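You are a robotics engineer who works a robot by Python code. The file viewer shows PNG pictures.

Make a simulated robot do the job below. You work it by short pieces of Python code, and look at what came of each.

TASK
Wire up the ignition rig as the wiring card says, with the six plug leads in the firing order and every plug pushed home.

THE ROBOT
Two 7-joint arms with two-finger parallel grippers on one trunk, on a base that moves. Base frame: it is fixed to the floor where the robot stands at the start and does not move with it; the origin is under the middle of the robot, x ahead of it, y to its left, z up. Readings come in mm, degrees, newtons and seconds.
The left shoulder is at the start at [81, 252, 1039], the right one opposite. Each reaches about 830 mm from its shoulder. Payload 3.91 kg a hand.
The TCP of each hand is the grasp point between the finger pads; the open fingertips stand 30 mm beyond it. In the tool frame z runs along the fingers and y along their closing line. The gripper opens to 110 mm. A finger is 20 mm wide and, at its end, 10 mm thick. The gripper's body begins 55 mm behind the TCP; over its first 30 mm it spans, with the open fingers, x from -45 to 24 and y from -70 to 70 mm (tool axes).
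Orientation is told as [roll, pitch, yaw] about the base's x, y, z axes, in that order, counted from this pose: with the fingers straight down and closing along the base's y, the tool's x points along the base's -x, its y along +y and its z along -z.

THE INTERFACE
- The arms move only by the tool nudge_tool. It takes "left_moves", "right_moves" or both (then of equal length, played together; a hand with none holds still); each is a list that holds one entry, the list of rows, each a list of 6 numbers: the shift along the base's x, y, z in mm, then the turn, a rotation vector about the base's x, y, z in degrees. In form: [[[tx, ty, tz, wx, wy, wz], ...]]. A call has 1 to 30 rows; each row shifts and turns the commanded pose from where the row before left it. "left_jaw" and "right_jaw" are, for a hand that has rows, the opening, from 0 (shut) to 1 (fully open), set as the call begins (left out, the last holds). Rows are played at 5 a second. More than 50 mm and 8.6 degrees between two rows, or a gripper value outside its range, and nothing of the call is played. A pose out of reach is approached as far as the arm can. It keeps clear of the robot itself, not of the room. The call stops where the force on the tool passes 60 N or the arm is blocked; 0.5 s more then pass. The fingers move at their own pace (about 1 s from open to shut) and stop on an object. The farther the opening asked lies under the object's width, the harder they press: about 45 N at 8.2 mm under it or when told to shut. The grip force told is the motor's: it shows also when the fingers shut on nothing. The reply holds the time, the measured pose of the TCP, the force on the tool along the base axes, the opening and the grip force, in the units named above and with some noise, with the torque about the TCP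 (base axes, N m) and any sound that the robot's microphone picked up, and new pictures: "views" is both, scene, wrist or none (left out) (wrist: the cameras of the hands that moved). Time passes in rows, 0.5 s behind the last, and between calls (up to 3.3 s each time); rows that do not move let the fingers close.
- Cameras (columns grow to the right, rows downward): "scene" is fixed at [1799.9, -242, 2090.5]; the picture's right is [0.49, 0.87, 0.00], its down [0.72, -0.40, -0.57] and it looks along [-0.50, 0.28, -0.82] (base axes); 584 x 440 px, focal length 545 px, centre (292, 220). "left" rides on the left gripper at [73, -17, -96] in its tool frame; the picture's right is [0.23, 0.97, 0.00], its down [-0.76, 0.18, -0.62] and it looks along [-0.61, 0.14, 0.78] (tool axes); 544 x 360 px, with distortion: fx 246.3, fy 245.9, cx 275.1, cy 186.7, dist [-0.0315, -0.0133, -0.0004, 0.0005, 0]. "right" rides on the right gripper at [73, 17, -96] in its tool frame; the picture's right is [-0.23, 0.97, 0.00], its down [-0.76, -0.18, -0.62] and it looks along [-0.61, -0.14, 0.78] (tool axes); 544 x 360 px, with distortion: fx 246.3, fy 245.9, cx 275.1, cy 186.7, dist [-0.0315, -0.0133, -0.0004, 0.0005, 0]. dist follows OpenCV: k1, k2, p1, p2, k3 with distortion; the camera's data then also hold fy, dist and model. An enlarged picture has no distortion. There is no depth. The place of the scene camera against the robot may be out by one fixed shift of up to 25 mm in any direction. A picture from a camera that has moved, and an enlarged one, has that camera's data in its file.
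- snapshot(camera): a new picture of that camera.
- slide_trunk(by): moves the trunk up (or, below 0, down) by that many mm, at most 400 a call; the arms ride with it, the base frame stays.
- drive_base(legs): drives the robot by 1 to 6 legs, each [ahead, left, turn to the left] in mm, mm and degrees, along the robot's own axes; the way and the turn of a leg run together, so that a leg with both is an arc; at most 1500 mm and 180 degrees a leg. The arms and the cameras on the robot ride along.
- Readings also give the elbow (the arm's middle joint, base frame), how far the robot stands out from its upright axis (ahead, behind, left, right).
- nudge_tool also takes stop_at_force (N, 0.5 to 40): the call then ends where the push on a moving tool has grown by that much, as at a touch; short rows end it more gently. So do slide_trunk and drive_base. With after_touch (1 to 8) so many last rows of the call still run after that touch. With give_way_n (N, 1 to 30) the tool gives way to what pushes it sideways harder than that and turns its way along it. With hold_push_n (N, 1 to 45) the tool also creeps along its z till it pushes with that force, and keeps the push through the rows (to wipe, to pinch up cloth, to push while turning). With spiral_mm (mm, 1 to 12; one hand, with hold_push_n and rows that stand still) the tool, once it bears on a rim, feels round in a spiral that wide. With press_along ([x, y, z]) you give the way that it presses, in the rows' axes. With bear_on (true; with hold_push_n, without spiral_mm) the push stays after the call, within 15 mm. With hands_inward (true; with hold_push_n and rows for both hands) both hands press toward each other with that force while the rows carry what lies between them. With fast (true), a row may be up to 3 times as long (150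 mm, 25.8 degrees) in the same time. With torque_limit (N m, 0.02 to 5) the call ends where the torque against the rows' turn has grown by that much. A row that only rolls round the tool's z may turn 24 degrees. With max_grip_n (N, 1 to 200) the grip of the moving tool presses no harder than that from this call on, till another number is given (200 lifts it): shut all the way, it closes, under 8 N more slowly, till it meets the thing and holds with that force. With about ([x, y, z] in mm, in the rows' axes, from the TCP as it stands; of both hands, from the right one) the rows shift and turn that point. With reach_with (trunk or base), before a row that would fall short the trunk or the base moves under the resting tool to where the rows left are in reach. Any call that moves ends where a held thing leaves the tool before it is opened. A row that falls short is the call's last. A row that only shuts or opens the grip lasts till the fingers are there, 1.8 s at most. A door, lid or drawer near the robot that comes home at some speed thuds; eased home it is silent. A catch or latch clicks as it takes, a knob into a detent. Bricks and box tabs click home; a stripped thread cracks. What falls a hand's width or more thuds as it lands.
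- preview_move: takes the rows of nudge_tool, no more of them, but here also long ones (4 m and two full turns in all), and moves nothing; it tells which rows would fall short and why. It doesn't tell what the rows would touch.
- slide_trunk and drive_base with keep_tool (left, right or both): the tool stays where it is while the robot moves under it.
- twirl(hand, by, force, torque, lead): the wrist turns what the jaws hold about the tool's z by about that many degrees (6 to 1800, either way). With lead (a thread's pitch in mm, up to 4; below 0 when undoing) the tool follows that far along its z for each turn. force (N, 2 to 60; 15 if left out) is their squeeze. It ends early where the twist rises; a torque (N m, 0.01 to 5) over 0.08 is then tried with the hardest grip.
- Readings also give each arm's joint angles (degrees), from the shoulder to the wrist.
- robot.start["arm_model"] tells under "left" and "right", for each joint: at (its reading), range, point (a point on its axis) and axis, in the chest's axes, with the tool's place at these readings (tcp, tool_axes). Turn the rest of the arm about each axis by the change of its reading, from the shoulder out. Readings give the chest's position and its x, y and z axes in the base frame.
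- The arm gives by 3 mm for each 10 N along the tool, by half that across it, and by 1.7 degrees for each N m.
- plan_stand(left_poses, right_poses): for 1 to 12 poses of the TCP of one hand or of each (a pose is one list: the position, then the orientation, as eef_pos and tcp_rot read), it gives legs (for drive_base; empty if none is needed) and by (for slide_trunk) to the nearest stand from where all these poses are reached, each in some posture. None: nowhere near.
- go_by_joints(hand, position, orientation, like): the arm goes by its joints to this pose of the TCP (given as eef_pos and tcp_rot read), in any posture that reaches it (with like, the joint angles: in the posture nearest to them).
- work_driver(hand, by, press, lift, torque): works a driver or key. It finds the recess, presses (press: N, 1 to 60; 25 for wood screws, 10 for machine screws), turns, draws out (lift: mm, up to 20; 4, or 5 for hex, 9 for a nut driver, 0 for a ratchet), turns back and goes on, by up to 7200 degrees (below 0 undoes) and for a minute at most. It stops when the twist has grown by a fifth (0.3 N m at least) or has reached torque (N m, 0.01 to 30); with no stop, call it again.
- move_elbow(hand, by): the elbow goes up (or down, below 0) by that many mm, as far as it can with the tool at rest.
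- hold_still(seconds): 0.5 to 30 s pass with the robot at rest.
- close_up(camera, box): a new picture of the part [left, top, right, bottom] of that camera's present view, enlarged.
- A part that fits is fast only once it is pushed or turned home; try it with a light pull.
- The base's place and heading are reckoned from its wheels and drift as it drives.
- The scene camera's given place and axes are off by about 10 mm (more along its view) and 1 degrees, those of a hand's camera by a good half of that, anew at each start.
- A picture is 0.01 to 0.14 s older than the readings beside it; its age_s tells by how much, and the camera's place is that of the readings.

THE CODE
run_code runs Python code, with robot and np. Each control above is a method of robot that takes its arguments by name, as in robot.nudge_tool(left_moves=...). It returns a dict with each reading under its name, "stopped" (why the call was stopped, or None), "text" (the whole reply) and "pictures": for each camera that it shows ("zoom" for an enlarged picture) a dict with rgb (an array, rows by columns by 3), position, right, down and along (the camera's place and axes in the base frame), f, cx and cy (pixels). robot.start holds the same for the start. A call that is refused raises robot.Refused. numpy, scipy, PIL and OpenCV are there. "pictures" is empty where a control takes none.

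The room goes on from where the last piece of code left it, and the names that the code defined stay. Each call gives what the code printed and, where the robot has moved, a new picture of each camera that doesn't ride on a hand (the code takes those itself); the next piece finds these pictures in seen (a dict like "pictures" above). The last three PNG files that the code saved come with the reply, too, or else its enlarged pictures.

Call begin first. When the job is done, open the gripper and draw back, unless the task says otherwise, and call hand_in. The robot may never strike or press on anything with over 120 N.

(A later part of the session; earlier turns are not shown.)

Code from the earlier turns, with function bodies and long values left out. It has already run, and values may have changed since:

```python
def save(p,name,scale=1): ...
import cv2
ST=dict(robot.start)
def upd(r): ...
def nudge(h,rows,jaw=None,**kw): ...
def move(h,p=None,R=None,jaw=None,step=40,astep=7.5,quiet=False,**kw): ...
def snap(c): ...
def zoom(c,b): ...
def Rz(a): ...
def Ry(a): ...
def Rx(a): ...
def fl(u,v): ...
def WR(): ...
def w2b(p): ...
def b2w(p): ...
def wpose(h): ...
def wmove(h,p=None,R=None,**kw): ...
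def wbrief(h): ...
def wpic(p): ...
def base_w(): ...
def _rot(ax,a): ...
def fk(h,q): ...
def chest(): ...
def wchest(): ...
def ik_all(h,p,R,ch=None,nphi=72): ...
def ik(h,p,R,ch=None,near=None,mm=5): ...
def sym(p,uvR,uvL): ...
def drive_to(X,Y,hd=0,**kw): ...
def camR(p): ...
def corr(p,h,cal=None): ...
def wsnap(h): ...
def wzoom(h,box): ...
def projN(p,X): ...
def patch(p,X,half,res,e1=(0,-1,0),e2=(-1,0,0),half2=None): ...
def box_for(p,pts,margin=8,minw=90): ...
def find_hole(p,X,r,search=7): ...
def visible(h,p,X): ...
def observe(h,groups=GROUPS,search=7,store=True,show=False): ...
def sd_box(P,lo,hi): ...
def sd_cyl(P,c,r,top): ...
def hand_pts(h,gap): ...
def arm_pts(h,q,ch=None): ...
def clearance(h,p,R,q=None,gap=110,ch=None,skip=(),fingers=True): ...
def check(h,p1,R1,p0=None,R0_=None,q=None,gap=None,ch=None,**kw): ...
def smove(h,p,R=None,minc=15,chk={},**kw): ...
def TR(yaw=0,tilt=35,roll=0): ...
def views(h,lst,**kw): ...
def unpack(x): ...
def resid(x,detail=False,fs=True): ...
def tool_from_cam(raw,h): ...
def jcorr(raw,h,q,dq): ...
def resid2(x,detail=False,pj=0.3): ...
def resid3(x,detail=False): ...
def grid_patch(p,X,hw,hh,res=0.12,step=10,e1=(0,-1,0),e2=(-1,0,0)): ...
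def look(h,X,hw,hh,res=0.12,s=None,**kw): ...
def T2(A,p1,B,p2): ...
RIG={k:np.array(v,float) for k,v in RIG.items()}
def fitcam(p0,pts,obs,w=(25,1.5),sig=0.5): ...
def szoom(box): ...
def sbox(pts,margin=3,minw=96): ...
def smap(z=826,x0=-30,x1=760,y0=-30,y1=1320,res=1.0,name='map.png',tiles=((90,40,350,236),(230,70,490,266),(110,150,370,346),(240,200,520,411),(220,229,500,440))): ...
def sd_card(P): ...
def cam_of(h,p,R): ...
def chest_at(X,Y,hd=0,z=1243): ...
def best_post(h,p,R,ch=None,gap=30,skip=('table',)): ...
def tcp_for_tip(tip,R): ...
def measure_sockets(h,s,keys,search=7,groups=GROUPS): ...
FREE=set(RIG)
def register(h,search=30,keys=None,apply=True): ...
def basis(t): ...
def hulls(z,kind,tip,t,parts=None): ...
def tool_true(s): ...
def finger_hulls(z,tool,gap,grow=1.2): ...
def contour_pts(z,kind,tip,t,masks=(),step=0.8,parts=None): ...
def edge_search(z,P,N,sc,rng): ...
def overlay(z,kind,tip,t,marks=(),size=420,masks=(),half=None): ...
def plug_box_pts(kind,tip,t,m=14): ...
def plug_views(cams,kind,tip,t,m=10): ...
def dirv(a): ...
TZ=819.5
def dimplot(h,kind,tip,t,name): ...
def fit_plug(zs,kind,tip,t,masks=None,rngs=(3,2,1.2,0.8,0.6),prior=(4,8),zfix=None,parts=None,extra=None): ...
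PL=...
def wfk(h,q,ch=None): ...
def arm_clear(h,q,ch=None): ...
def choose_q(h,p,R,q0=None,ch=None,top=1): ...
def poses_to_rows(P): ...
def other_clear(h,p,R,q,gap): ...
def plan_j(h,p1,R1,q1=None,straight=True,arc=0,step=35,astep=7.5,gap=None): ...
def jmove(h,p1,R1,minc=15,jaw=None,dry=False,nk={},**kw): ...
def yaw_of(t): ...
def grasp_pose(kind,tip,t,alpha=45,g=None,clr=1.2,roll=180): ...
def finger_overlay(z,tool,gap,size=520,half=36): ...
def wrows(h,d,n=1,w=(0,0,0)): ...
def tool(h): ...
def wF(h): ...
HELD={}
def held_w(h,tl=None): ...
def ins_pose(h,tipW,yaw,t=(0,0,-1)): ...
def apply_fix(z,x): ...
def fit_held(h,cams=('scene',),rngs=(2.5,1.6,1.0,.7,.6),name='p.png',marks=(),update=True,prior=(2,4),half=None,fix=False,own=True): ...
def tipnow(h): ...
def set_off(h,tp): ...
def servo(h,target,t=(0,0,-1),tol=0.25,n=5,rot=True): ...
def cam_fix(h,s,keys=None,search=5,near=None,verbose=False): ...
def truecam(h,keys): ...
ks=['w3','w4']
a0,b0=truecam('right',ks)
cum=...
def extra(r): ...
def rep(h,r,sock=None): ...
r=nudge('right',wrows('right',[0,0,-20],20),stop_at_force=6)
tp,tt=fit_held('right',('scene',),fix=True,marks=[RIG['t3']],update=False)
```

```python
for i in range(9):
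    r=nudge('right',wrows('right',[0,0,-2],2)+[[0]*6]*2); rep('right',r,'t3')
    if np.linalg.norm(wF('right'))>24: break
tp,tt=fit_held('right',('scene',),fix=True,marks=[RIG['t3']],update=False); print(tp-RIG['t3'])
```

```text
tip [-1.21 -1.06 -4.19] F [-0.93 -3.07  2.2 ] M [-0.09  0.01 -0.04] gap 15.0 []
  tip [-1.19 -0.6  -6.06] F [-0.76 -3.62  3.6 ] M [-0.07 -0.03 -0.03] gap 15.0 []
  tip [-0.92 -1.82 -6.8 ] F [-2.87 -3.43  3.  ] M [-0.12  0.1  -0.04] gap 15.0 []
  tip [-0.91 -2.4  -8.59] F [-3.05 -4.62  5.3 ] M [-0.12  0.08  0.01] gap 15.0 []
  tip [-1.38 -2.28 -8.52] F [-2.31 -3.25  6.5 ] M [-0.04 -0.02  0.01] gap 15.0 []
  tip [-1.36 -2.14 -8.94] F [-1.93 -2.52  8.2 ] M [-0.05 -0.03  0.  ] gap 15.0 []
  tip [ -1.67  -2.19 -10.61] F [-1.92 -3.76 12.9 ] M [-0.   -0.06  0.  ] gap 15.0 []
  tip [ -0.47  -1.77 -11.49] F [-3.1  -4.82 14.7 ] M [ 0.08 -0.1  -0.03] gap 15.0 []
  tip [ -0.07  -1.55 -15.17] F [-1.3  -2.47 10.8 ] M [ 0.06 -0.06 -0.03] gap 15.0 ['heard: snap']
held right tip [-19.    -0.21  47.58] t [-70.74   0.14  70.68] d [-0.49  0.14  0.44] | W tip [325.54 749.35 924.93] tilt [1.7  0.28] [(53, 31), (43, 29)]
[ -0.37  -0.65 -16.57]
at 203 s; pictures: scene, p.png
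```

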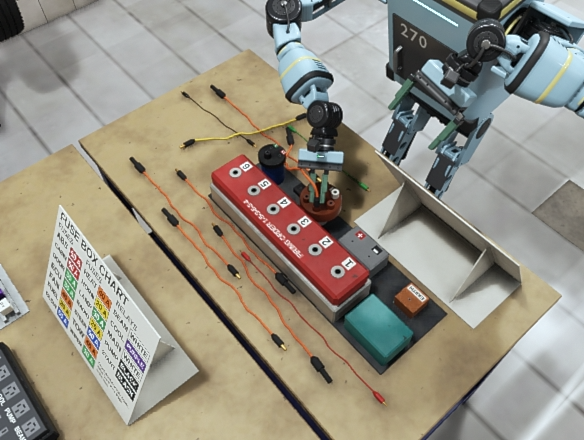

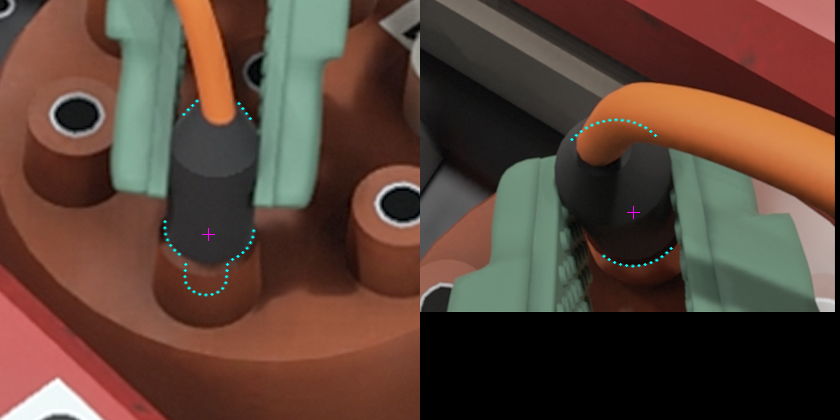

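```python
r=nudge('right',wrows('right',[0,0,-2],2)+[[0]*6]*2); rep('right',r,'t3')
for i in range(4):
    r=nudge('right',wrows('right',[0,0,2],2)+[[0]*6]*2); rep('right',r,'t3')
    if wF('right')[2]<-2: break
FREE.discard('t3')
r=nudge('right',[[0]*6]*2,jaw=0.23); rep('right',r,'t3')
p,R=wpose('right'); nudge('right',wrows('right',-45*R[:,2],4)); wbrief('right')
z=szoom(sbox([RIG['t3']+[30,30,-20],RIG['t3']+[-30,-30,60]],5)); save(z,'z.png',1.2)
z=szoom(sbox([[0,250,820],[450,850,820],[0,700,1100],[100,300,1000]],5)); save(z,'z2.png',1.7)
save(wsnap('left'),'b.png',2)
```

```text
tip [ -1.    -2.01 -15.37] F [-2.5  -4.03 12.5 ] M [ 0.02 -0.06 -0.03] gap 15.0 []
  tip [ -1.06  -1.94 -15.41] F [-3.29 -3.02  9.4 ] M [-0.02 -0.09 -0.03] gap 15.0 []
  tip [ -1.11  -1.92 -15.38] F [-1.78 -3.59  5.4 ] M [-0.01 -0.04 -0.02] gap 15.0 []
  tip [ -1.07  -2.   -15.42] F [ 0.   -0.41  2.7 ] M [ 0.03  0.   -0.03] gap 15.0 []
  tip [ -1.15  -1.87 -15.43] F [-0.71  0.48 -3.1 ] M [0.03 0.05 0.02] gap 15.0 []
  tip [  0.3   -0.98 -14.93] F [ 0.29 -0.07 -0.2 ] M [ 0.01  0.01 -0.03] gap 24.9 []
right W [ 287.45  714.53 1002.9 ] z [0.53, 0.49, -0.7] x [0.5, 0.48, 0.72] F [ 0.39 -0.5  -0.3 ] gap 24.9 g 0.0 q [98, 17, -103, 96, -134, 44, 57] elb [ 103.  335. 1209.] stop None
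at 210 s; pictures: scene, z.png, z2.png, b.png
```

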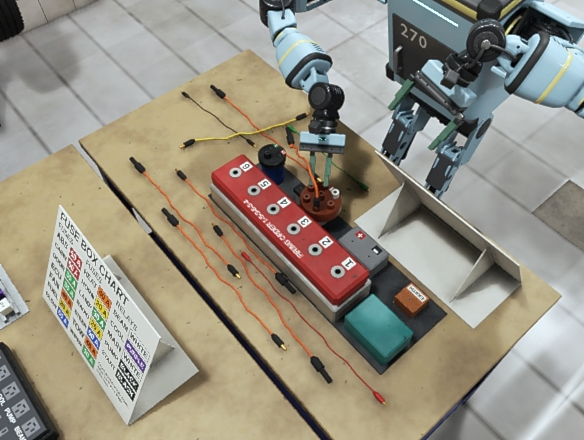

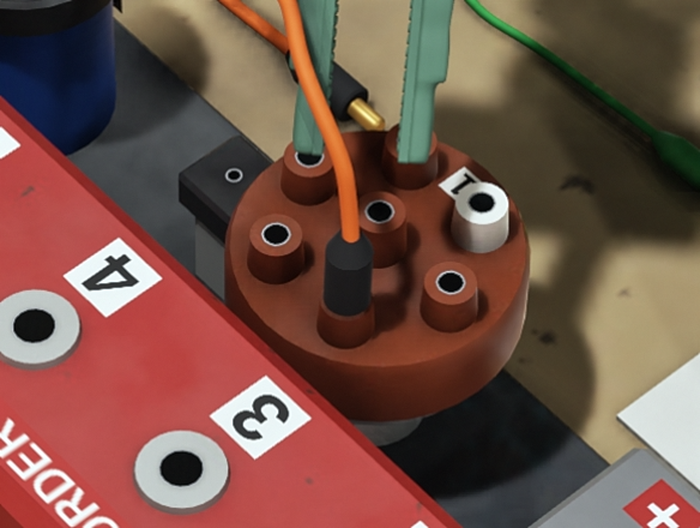

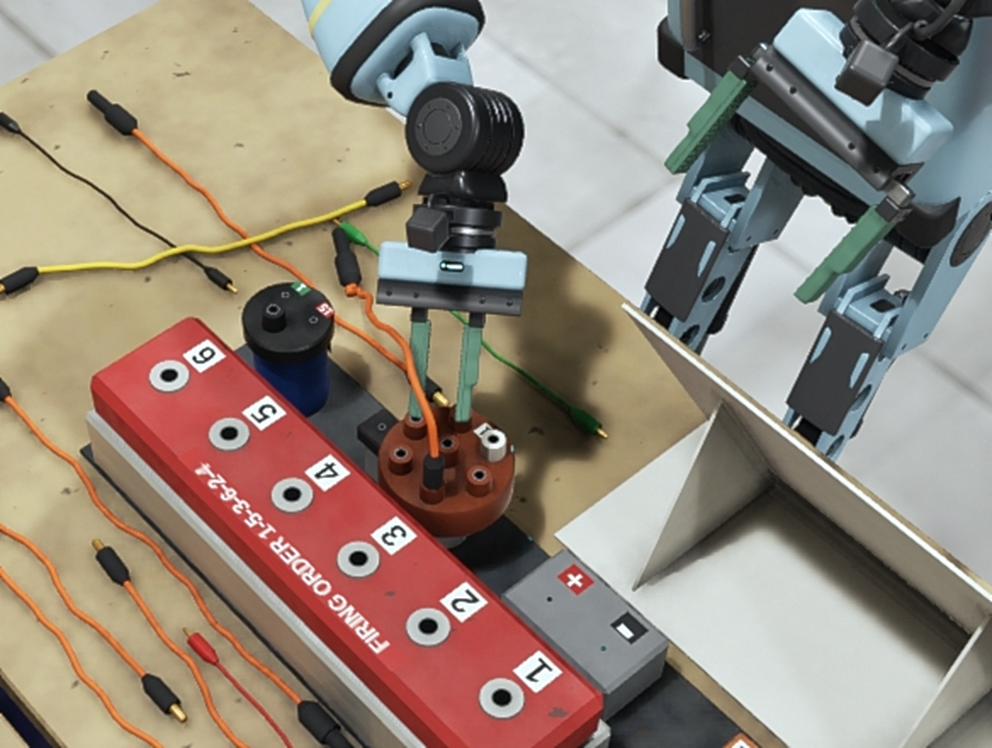

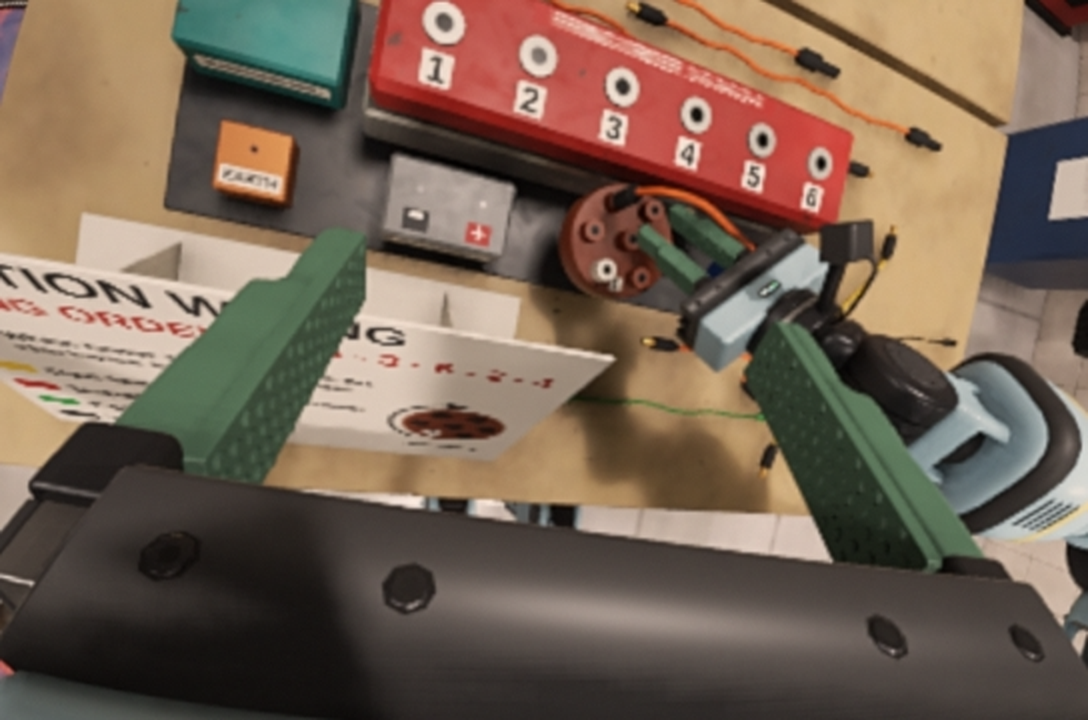

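```python
del HELD['right']
p,R=wpose('right'); smove('right',p-90*R[:,2]+[-20,20,10],jaw=0.6)
smove('right',[170,500,1150],TR(15,35,0)); robot.hold_still(seconds=1)
save(wsnap('right'),'a.png',2)
z=szoom(sbox([[0,250,820],[450,850,820],[0,700,1100],[100,300,1000]],5)); save(z,'z2.png',1.7)
smap(z=830,y1=900,x1=560,res=0.8,tiles=((170,60,400,233),));
```

```text
right W [ 218.17  688.11 1077.  ] z [0.53, 0.49, -0.7] x [0.5, 0.48, 0.72] F [ 0.65  0.57 -0.9 ] gap 66.3 g 0.1 q [105, 25, -99, 116, -132, 56, 64] elb [  95.  289. 1251.] stop None
right W [ 170.14  500.02 1149.3 ] z [0.55, 0.15, -0.82] x [0.79, 0.21, 0.57] F [-0.24 -0.15  0.4 ] gap 66.3 g 0.0 q [119, 50, -94, 135, -110, 77, 74] elb [   8.  166. 1304.] stop None
at 214 s; pictures: scene, a.png, z2.png, map.png
```

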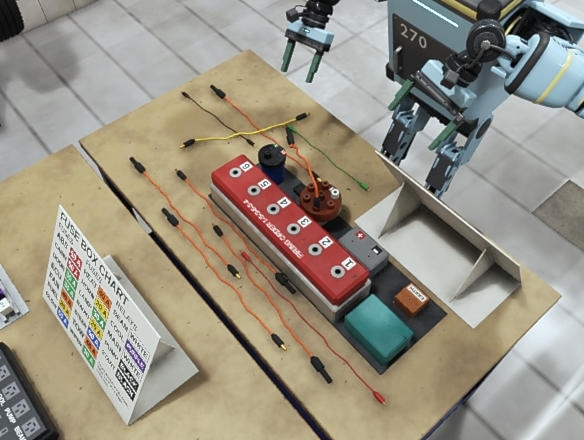

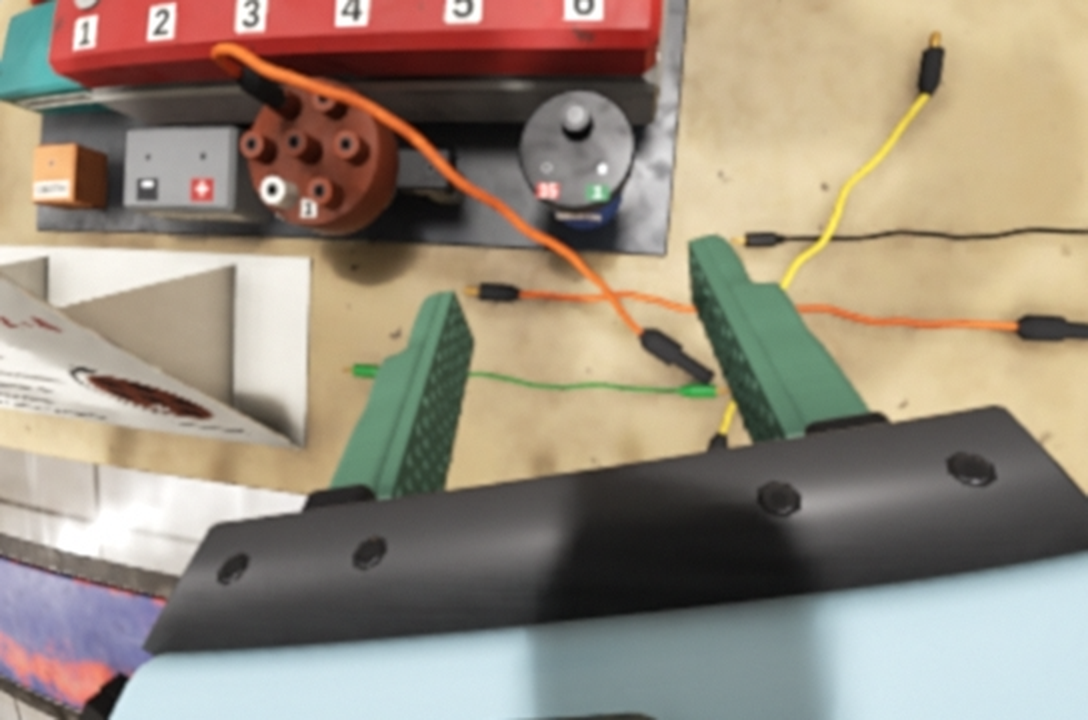

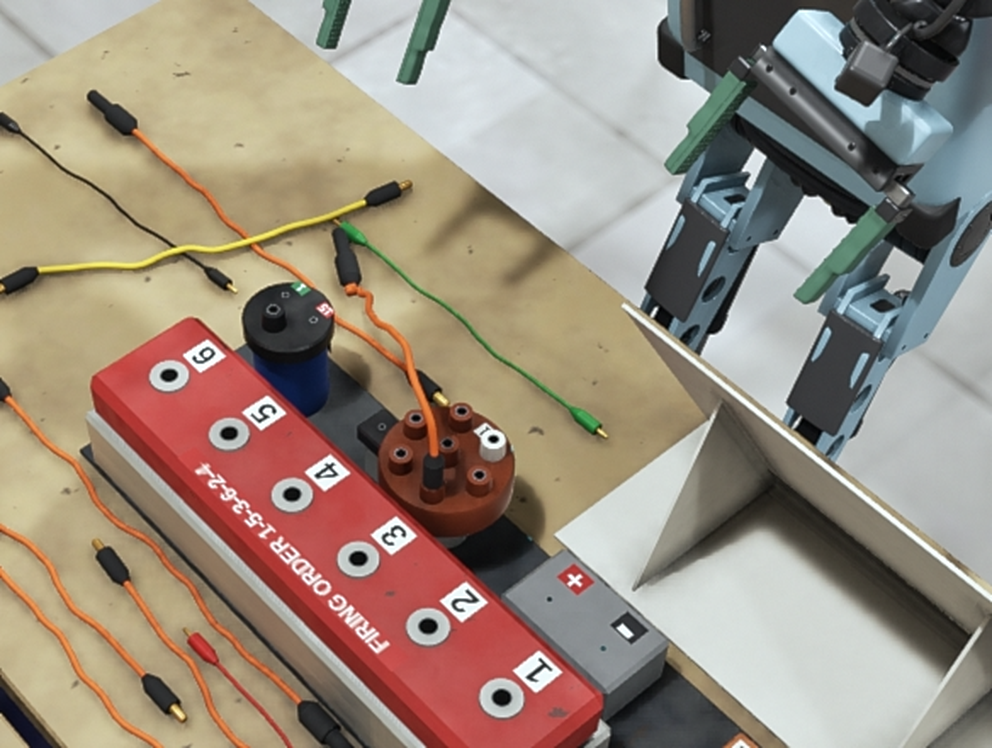

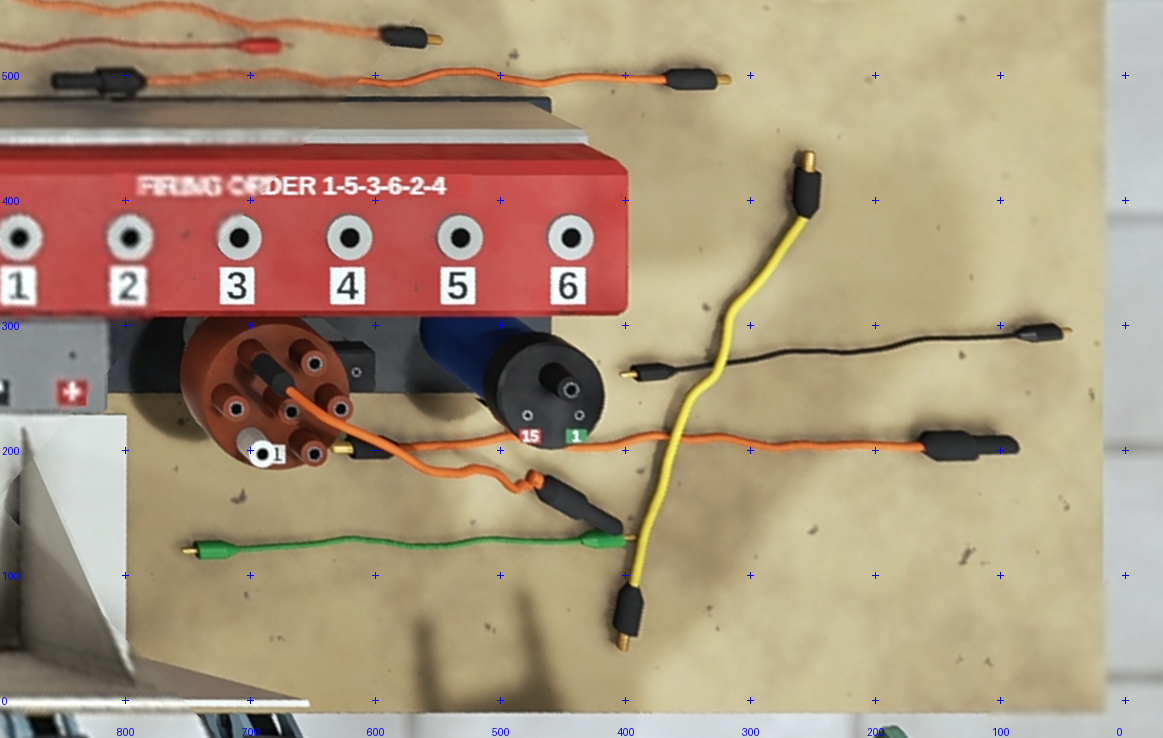

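```python
def coarse(z,kind,tip,t,rng=8,angs=(-10,-5,0,5,10)):
    best=None; lab=cv2.cvtColor(np.array(z['rgb']).astype(np.uint8),cv2.COLOR_RGB2GRAY).astype(np.float32); lab=cv2.GaussianBlur(np.log(lab+25),(0,0),2.0)
    tip=np.array(tip,float); c=tip-t*PL[kind]['L']/2
    for a in angs:
        t2=Rz(a)@t; tip2=c+t2*PL[kind]['L']/2; P,N,I,sc=contour_pts(z,kind,tip2,t2,step=1.5)
        if kind!='boot': P,N=P[I==1],N[I==1]
        g=np.arange(-rng,rng+.1,1.0); D=np.array([[x,y,0] for x in g for y in g]); uv=projN(z,P[None]+D[:,None]); e=[]
        for sg in(1,-1):
            Q=(uv+sg*1.0*sc*N).astype(np.float32); e.append(cv2.remap(lab,Q[...,0],Q[...,1],cv2.INTER_LINEAR,borderMode=cv2.BORDER_REPLICATE))
        s=np.clip(e[0]-e[1],-0.3,0.5).mean(1); i=s.argmax()
        if best is None or s[i]>best[0]: best=(s[i],tip2+D[i],t2)
    return best[1],best[2]
def locate(kind,tip,yaw,cams=('scene',),flat=True,rng=8,name='p.png'):
    tip=np.r_[tip[:2],TZ+PL[kind]['r']]; t=dirv(yaw); zs=plug_views(cams,kind,tip,t,m=10+rng)
    tip,t=coarse(zs[0],kind,tip,t,rng)
    tp,tt,info=fit_plug(zs,kind,tip,t,rngs=(3,2,1.2,.8,.6),zfix=TZ+PL[kind]['r'] if flat else None)
    print(kind,'tip',tp,'yaw',round(yaw_of(tt),1),'pitch',np.degrees(np.arcsin(tt[2])).round(1),info)
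    save(np.hstack([overlay(z,kind,tp,tt) for z in zs]),name); return tp,tt
tb,ttb=locate('boot',[137,403],-119,cams=('scene','right'),flat=False)
for al in(45,50,55,60,70):
    pg,Rg=grasp_pose('boot',tb,ttb,al)
    print(al,clearance('right',pg,Rg,gap=34,skip=('table',)),[best_post('right',pg,Rg,chest_at(-240,Y,0)) for Y in(500,660,800)],best_post('left',pg,Rg,chest_at(-240,450,0)))
```

```text
boot tip [138.06 407.58 830.53] yaw -119.7 pitch -1.8 [(173, 166), (216, 163)]
45 (-22.4, 'coil', [30.0, 70.0, -115.0]) [(7, 7, 42, [85, -16, -121, 42, -82, 106, 0]), (19, 19, 45, [95, 9, -127, 73, -83, 96, 4]), (19, 19, 48, [94, 30, -124, 82, -97, 96, -4])] (20, 20, 47, [43, 9, -35, 78, 68, -95, -82])
50 (-12.6, 'coil', [30.0, 70.0, -115.0]) [(12, 12, 52, [86, -11, -115, 51, -86, 103, 4]), (19, 19, 58, [97, 12, -128, 78, -83, 91, 5]), (22, 22, 61, [97, 32, -125, 86, -96, 91, -3])] (20, 23, 40, [45, 11, -41, 81, 69, -92, -78])
55 (-7.6, 'coil', [73.0, 17.0, -96.0]) [(16, 16, 65, [89, -7, -116, 59, -85, 97, 8]), (25, 25, 69, [96, 17, -122, 83, -88, 90, 7]), (24, 24, 72, [94, 38, -118, 89, -101, 91, -4])] (21, 21, 46, [45, 10, -41, 83, 63, -94, -75])
60 (-6.8, 'coil', [73.0, 17.0, -96.0]) [(20, 20, 75, [88, -2, -111, 66, -90, 95, 11]), (25, 25, 79, [93, 22, -116, 87, -94, 90, 8]), (27, 27, 84, [96, 40, -120, 92, -100, 86, -4])] (19, 23, 37, [48, 13, -48, 85, -117, 92, 110])
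70 (-2.8, 'coil', [73.0, 17.0, -96.0]) [(27, 27, 101, [92, 4, -113, 78, -90, 84, 15]), (31, 31, 103, [92, 30, -111, 95, -100, 84, 9]), (33, 33, 109, [94, 48, -114, 98, -104, 80, -5])] (21, 21, 49, [101, 12, -126, 88, 110, -41, -57])
at 214 s; pictures: p.png
```

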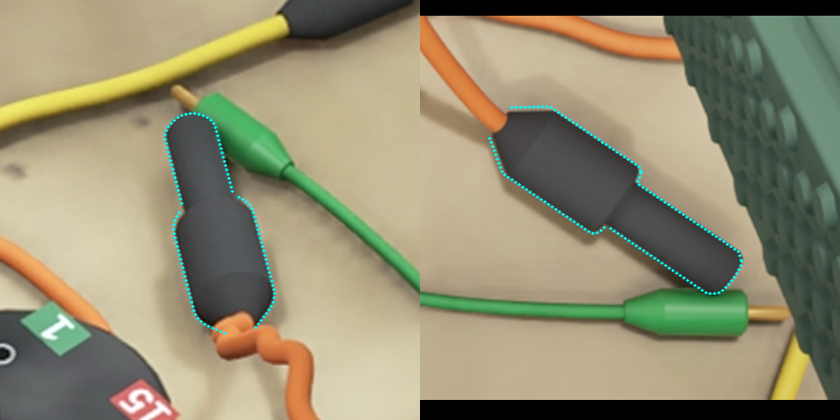

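```python
def jaw_for(g): return float(np.clip(g/110.,0,1))
def touch_down(h,pg,pre=4):
    p,R=wpose(h); nudge(h,wrows(h,pg+[0,0,pre]-p,max(1,int(np.ceil(np.linalg.norm(pg-p)/12))))+[[0]*6],stop_at_force=6)
    if ST['stopped']: print('early stop',wpose(h)[0]-pg,wF(h)); return False
    r=nudge(h,wrows(h,[0,0,-pre-6],pre+6),stop_at_force=3); e=wpose(h)[0]-pg; print('touch',bool(r['stopped']),e)
    nudge(h,wrows(h,[0,0,0.7])); return bool(r['stopped']) and abs(e[2]+1.2)<3
def close_on(h,kind,tip,t,force=200):
    nudge(h,[[0]*6]*2,jaw=0.0,max_grip_n=force); p,R=wpose(h); a=R.T@t; a[1]=0; a/=np.linalg.norm(a); c=R.T@(tip-t*(PL[kind]['front']+15)-p); c[1]=0
    HELD[h]=dict(kind=kind,tip=c+a*(PL[kind]['front']+15),t=a); print('closed gap',ST[h+'_finger_gap'],'g',ST[h+'_grasp_force'],HELD[h]['tip'],a)
pg,Rg=grasp_pose('boot',tb,ttb,85,g=15); print(clearance('right',pg,Rg,gap=36,skip=('table',)))
jmove('right',pg+[0,0,150],Rg,jaw=jaw_for(35))
smove('right',pg+[0,0,25],Rg,minc=10); robot.hold_still(seconds=.5)
save(wsnap('right'),'a.png',2)
tb,ttb=locate('boot',tb,yaw_of(ttb),cams=('right',),rng=4)
```

```text
(12.0, 'coil', [73.0, 17.0, -96.0])
right W [ 166.07  456.48 1000.7 ] z [-0.04, -0.08, -1.0] x [0.5, 0.86, -0.09] F [-0.21 -0.46  0.9 ] gap 35.1 g 0.1 q [108, 42, -107, 113, -90, 81, 10] elb [  44.  203. 1261.] stop None
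right W [162.87 452.93 877.5 ] z [-0.04, -0.08, -1.0] x [0.5, 0.86, -0.09] F [-0.02 -0.51  0.2 ] gap 35.1 g 0.1 q [96, 39, -113, 106, -102, 71, 11] elb [  52.  216. 1199.] stop None
boot tip [137.77 407.09 830.42] yaw -119.8 pitch -0.1 [(214, 143)]
at 218 s; pictures: scene, a.png, p.png
```

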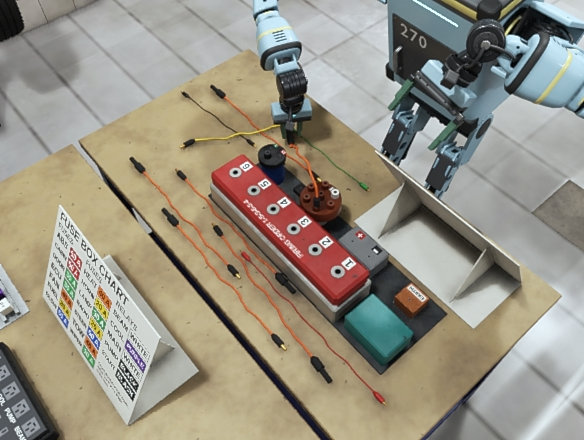

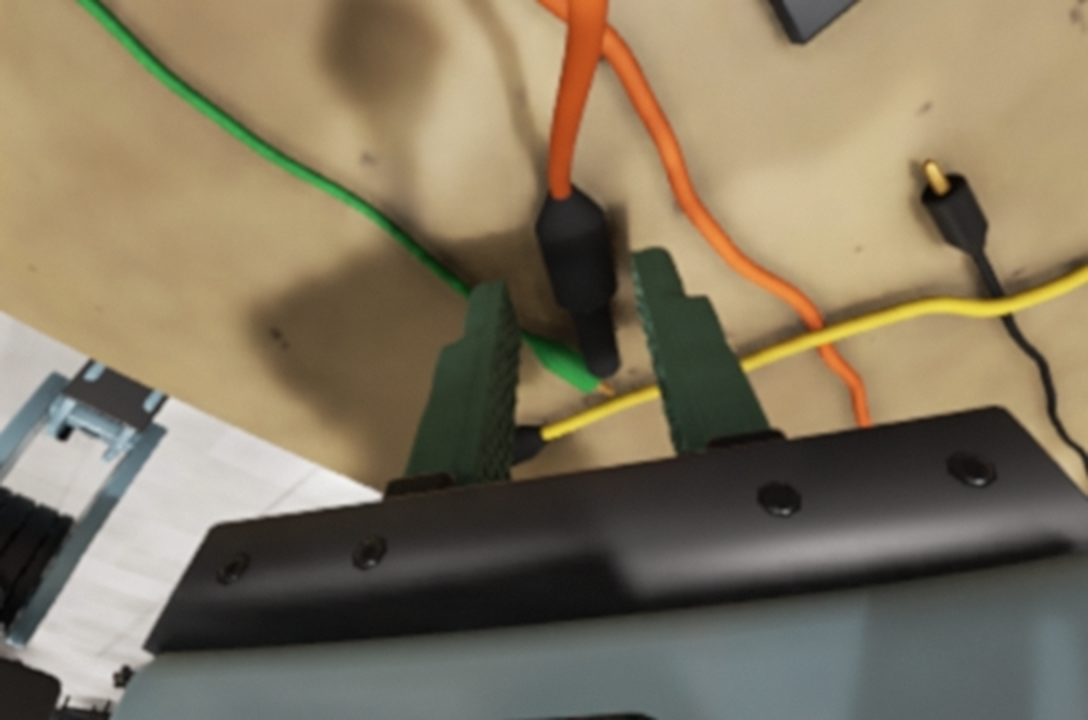

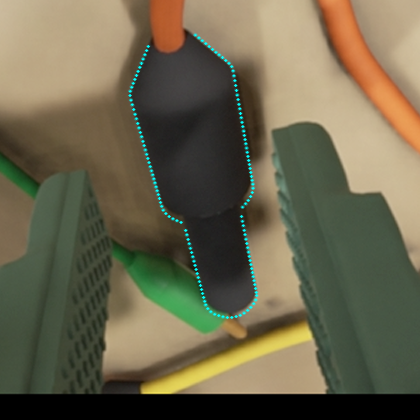

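```python
touch_down('right',pg); close_on('right','boot',tb,ttb)
nudge('right',wrows('right',[0,0,30],2))
def pose_for_held(h,tip,t,alpha_keep=True):
    """tool pose that lays the held plug at tip with horizontal direction t, closing line level"""
    H=HELD[h]; a=H['t']/np.linalg.norm(H['t']); f=np.array([0,0,1.])-a*a[2]; f/=np.linalg.norm(f); t=np.array(t,float); n=np.array([0,0,-1.])
    R=np.c_[t,n,np.cross(t,n)]@np.c_[a,f,np.cross(a,f)].T; return np.array(tip,float)-R@H['tip'],R
t2=dirv(-110); tip2=np.r_[np.array([72,495])+51*t2[:2],TZ+11]
p1,R1=pose_for_held('right',tip2,t2); smove('right',p1+[0,0,25],R1,minc=10,step=20); robot.hold_still(seconds=.5)
save(wsnap('right'),'a.png',2)
z=szoom(sbox([[0,250,820],[450,850,820],[0,700,1100],[100,300,1000]],5)); save(z,'z2.png',1.7)
```

```text
touch True [ 2.69 -0.42 -1.06]
closed gap 20.5 g 45.1 [-53.17   0.    24.8 ] [-1.    0.    0.09]
right W [ 72.4  499.17 874.4 ] z [-0.03, -0.08, -1.0] x [0.34, 0.94, -0.09] F [-0.18  0.56 -1.7 ] gap 20.5 g 45.5 q [94, 36, -115, 122, -111, 73, 21] elb [  60.  230. 1185.] stop None
at 225 s; pictures: scene, a.png, z2.png
```

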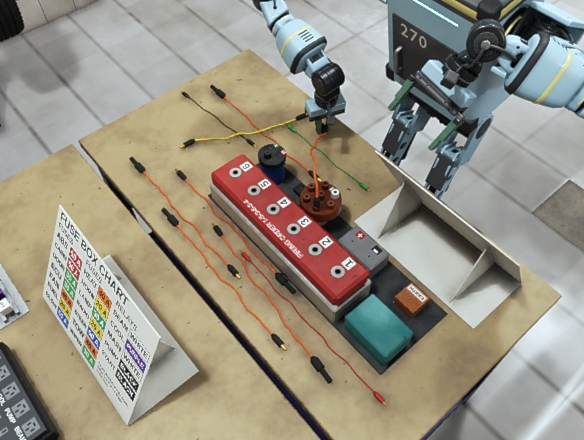

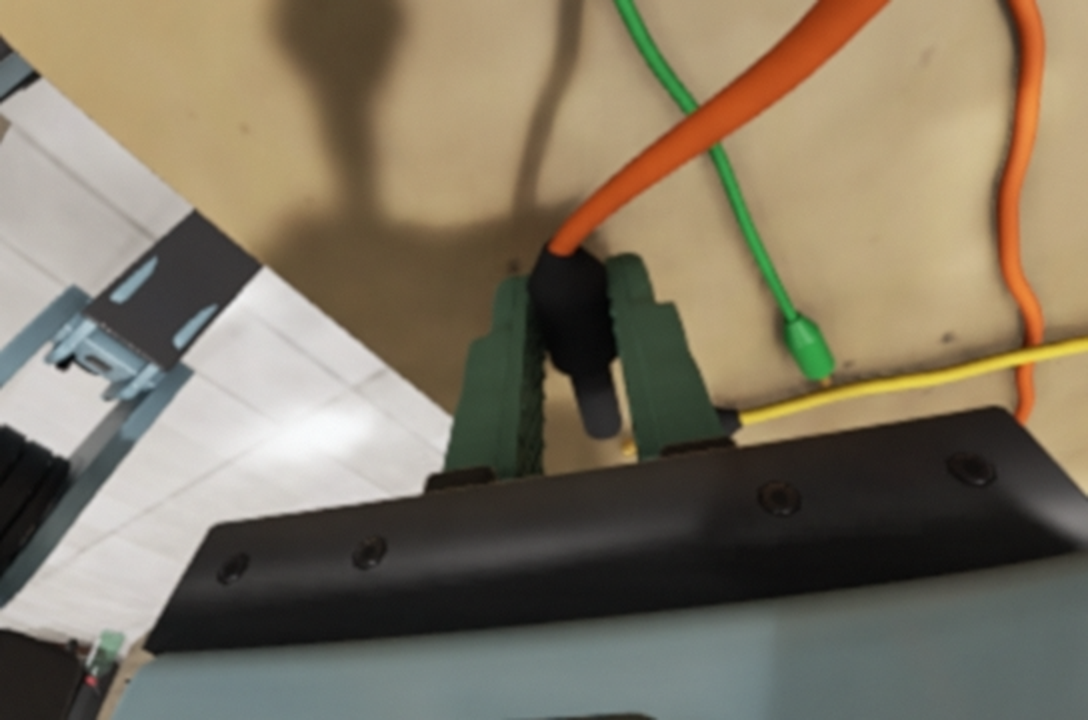

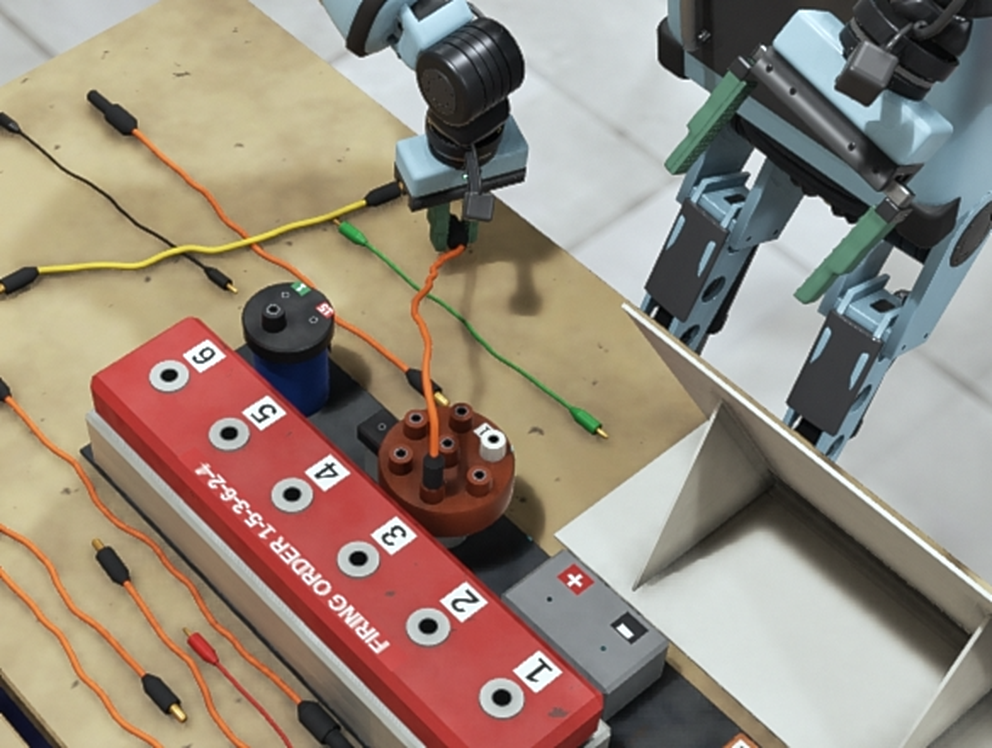

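```python
tip2=np.r_[np.array([74,535])+51*t2[:2],TZ+11]
p1,R1=pose_for_held('right',tip2,t2); smove('right',p1+[0,0,20],R1,minc=10,step=20)
touch_down('right',p1)
nudge('right',[[0]*6]*2,jaw=jaw_for(27)); del HELD['right']
tb,ttb=locate('boot',tip2,-110,cams=('right',),rng=5)
pg,Rg=grasp_pose('boot',tb,ttb,45,g=12); print(check('right',pg+[0,0,3],Rg,skip=('table',)))
```

```text
right W [ 76.33 537.39 871.2 ] z [-0.03, -0.08, -1.0] x [0.34, 0.94, -0.09] F [ 0.21  0.46 -0.9 ] gap 20.5 g 44.9 q [92, 29, -113, 118, -110, 74, 24] elb [  77.  269. 1174.] stop None
touch True [-0.95  1.9  -0.27]
boot tip [ 56.28 485.68 830.47] yaw -110.7 pitch -0.0 [(205, 165)]
{'ok': np.True_, 'clear': (70.5, 'card', [0.0, 0.0, -190.0]), 'margin': 3.7, 'jump': 5, 'q': array([  81.,    6., -109.,   86.,  -98.,  111.,   18.])}
at 230 s; pictures: scene, p.png
```

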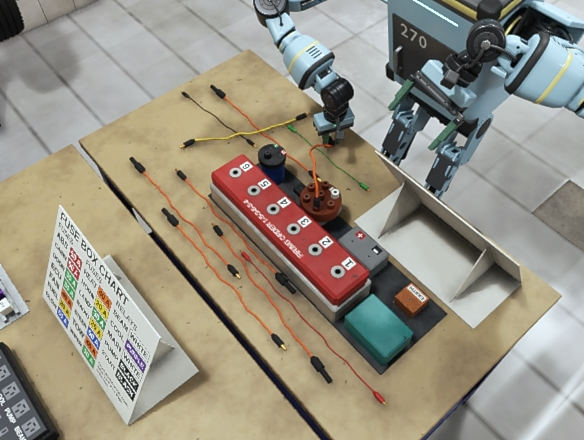

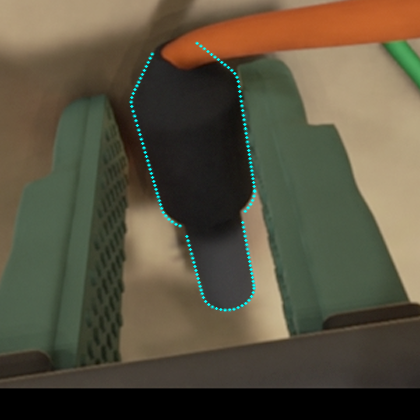

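```python
def run_poses(h,P,jaw=None,**nk):
    rows=poses_to_rows([wpose(h)]+P)
    for i in range(0,len(rows),30):
        t=robot.preview_move(**{h+'_moves':[rows[i:i+30]]})['text']
        if 'every row' not in t: raise RuntimeError(t)
        r=nudge(h,rows[i:i+30],jaw,**nk)
        if r['stopped']: wbrief(h); raise RuntimeError(r['stopped'])
    wbrief(h); return r
run_poses('right',[grasp_pose('boot',tb,ttb,a_,g=g_,clr=4) for a_,g_ in zip(np.linspace(85,45,9),np.linspace(15,12,9))])
robot.hold_still(seconds=.5)
s=wsnap('right'); save(s,'a.png',2); tl=tool_true(s)
zs=plug_views(['scene','right'],'boot',tb,ttb); masks=[finger_hulls(z,tl,27,2) for z in zs]
tb2,tt2,info=fit_plug(zs,'boot',tb,ttb,masks,rngs=(4,3,2,1.2,.8)); print(tb2,tt2,info,tb2-tb)
save(np.hstack([overlay(z,'boot',tb2,tt2,masks=m) for z,m in zip(zs,masks)]),'p.png')
z=szoom(sbox([[0,350,820],[450,850,820],[0,700,1100],[100,300,1000]],5)); save(z,'z2.png',1.7)
```

```text
right W [ 82.47 549.81 852.8 ] z [-0.25, -0.66, -0.71] x [0.25, 0.66, -0.7] F [ 0.18 -0.56  0.1 ] gap 27.2 g 0.0 q [88, 4, -118, 86, -89, 103, 18] elb [  98.  411. 1144.] stop None
[ 58.18 488.   829.05] [-0.35 -0.94 -0.02] [(51, 51), (140, 115)] [ 1.9   2.32 -1.42]
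at 232 s; pictures: scene, a.png, p.png, z2.png
```

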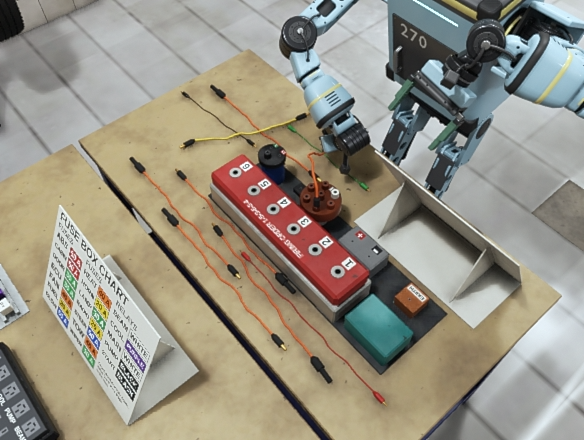

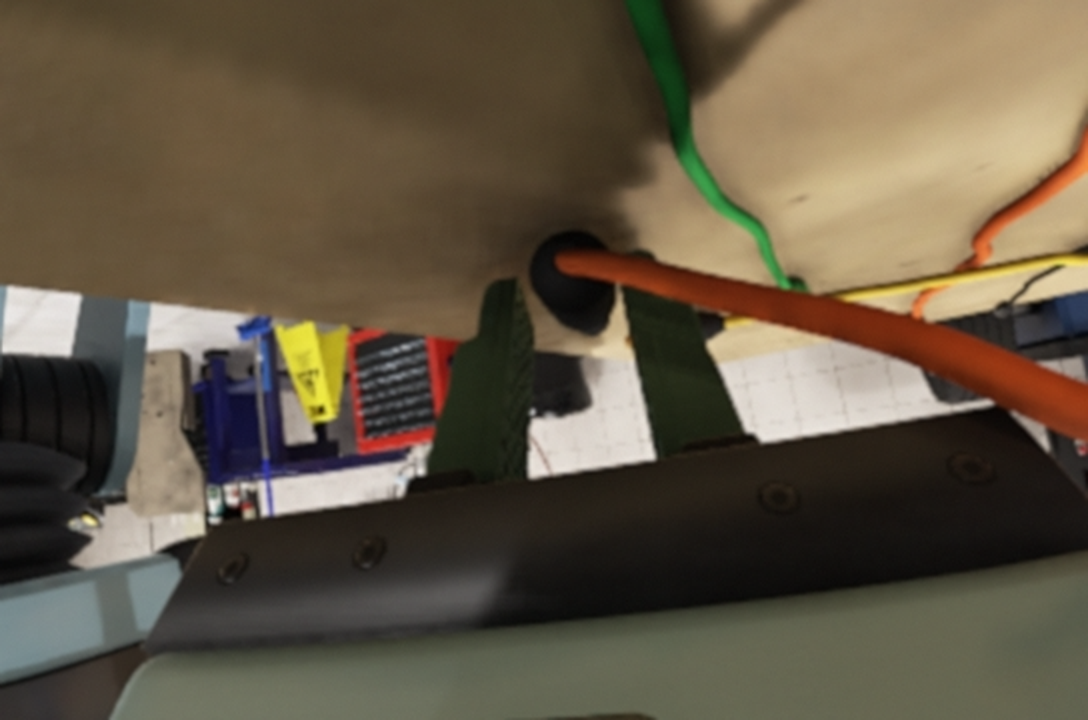

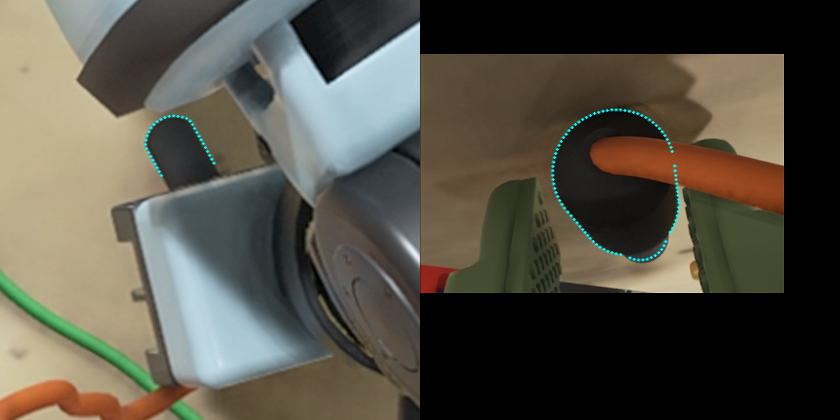

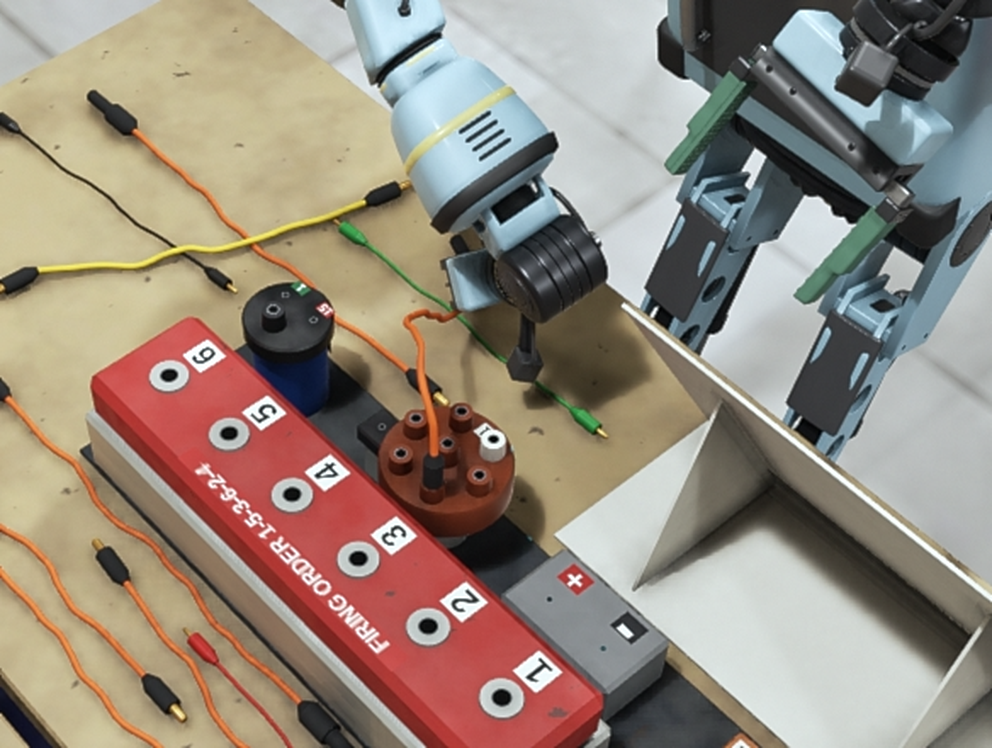

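```python
tb=np.r_[tb2[:2],TZ+11]; pg,Rg=grasp_pose('boot',tb,ttb,45,g=12)
touch_down('right',pg,pre=2); close_on('right','boot',tb,ttb)
nudge('right',wrows('right',[10,0,70],3))
p1,R1=ins_pose('right',[200,600,960],65); print(check('right',p1,R1))
smove('right',p1,R1,astep=6,step=25); robot.hold_still(seconds=.5)
fit_held('right',('scene',),rngs=(4,3,2,1.2,.8,.6),prior=(3,6))
z=szoom(sbox([[0,350,820],[450,850,820],[0,700,1100],[100,300,1000]],5)); save(z,'z2.png',1.7)
p1,R1=ins_pose('right',RIG['w3']+[0,0,20],65); print(best_post('right',p1,R1))
```

```text
touch True [-1.36  0.03  0.42]
closed gap 20.1 g 45.4 [-35.02   0.    62.96] [-0.71  0.    0.71]
{'ok': np.True_, 'clear': (75.3, 'cap', [73.0, 17.0, -96.0]), 'margin': 16.2, 'jump': 6, 'q': array([ 116.,   43., -121.,  121., -112.,   23.,   25.])}
right W [ 191.87  583.35 1029.2 ] z [0.29, 0.64, -0.71] x [0.3, 0.64, 0.7] F [ 0.15 -0.24 -0.1 ] gap 20.1 g 44.9 q [97, 48, -98, 121, -109, 38, 15] elb [  23.  182. 1215.] stop None
held right tip [-37.65  -2.78  62.77] t [-73.36  -3.67  67.86] d [-2.63 -2.78 -0.2 ] | W tip [195.32 598.32 957.06] tilt [-3.27 -1.36] [(106, 85), (78, 45)]
(22, 22, 180, [92, -1, -82, 42, -79, 45, -35])
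at 241 s; pictures: scene, p.png, z2.png
```

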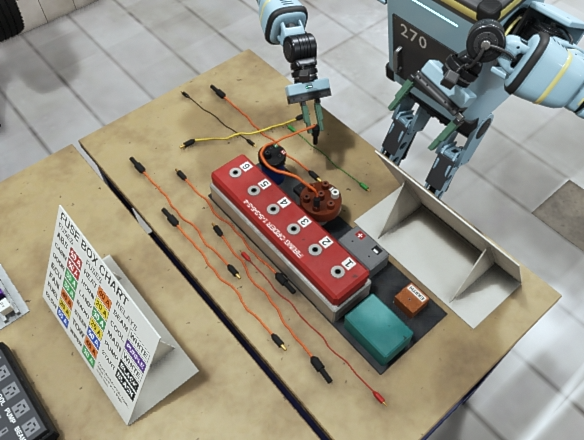

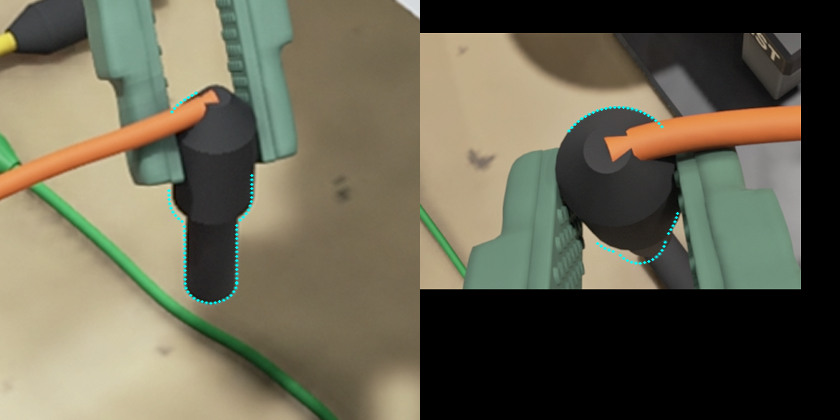

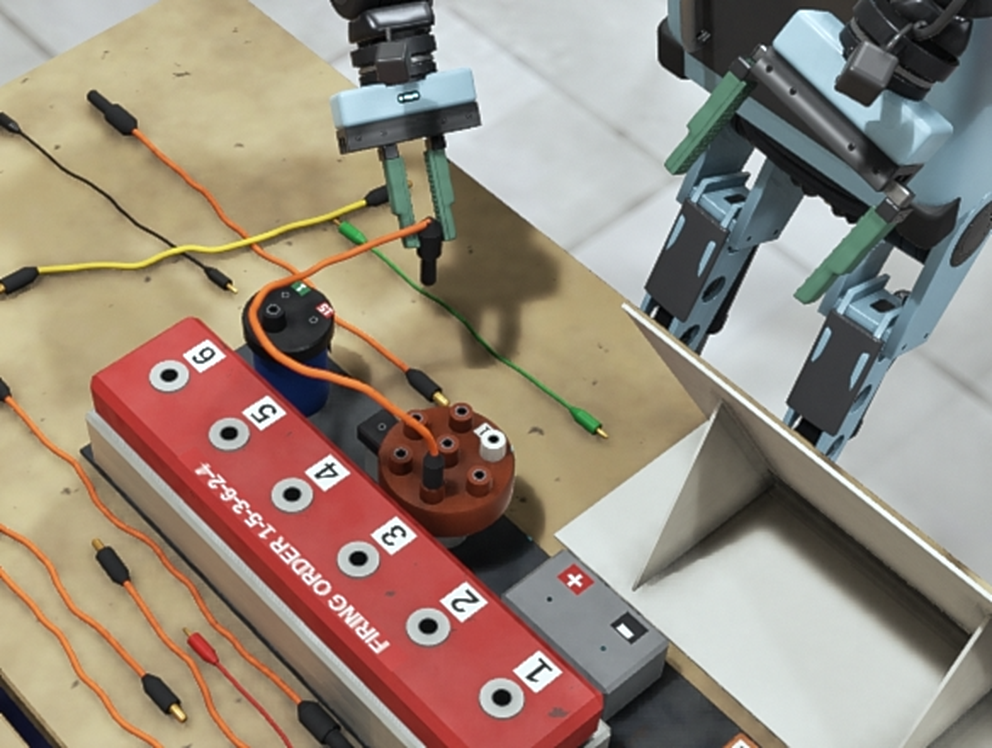

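```python
def rigview(name='z2.png',k=1.7,box=None):
    z=szoom(box or sbox([[100,400,820],[560,950,820],[200,950,1050],[500,450,1050]],5)); save(z,name,k)
def tipmove(h,tip,yaw,**kw):
    p1,R1=ins_pose(h,tip,yaw); return smove(h,p1,R1,**kw)
tipmove('right',[300,650,1120],55,step=25)
tipmove('right',[430,760,1150],45,step=25); robot.hold_still(seconds=.5); rigview('z1.png',1.3)
tipmove('right',[450,790,1030],50,step=20); robot.hold_still(seconds=1); rigview('z2.png',1.3)
save(wsnap('left'),'b.png',2)
```

```text
right W [ 288.94  632.47 1189.8 ] z [0.42, 0.6, -0.68] x [0.35, 0.58, 0.73] F [0.26 0.25 0.2 ] gap 20.1 g 44.6 q [112, 34, -89, 102, -94, 49, 15] elb [  69.  246. 1290.] stop None
right W [ 416.83  744.77 1219.3 ] z [0.52, 0.52, -0.68] x [0.44, 0.52, 0.73] F [0.19 0.37 0.3 ] gap 20.1 g 44.9 q [112, 1, -87, 52, -91, 52, 6] elb [ 106.  426. 1297.] stop None
right W [ 435.68  774.41 1101.6 ] z [0.48, 0.56, -0.68] x [0.4, 0.55, 0.73] F [ 0.1  -0.02  0.3 ] gap 20.1 g 45.1 q [100, -7, -86, 38, -90, 44, -10] elb [ 107.  469. 1231.] stop None
at 249 s; pictures: scene, z1.png, z2.png, b.png
```

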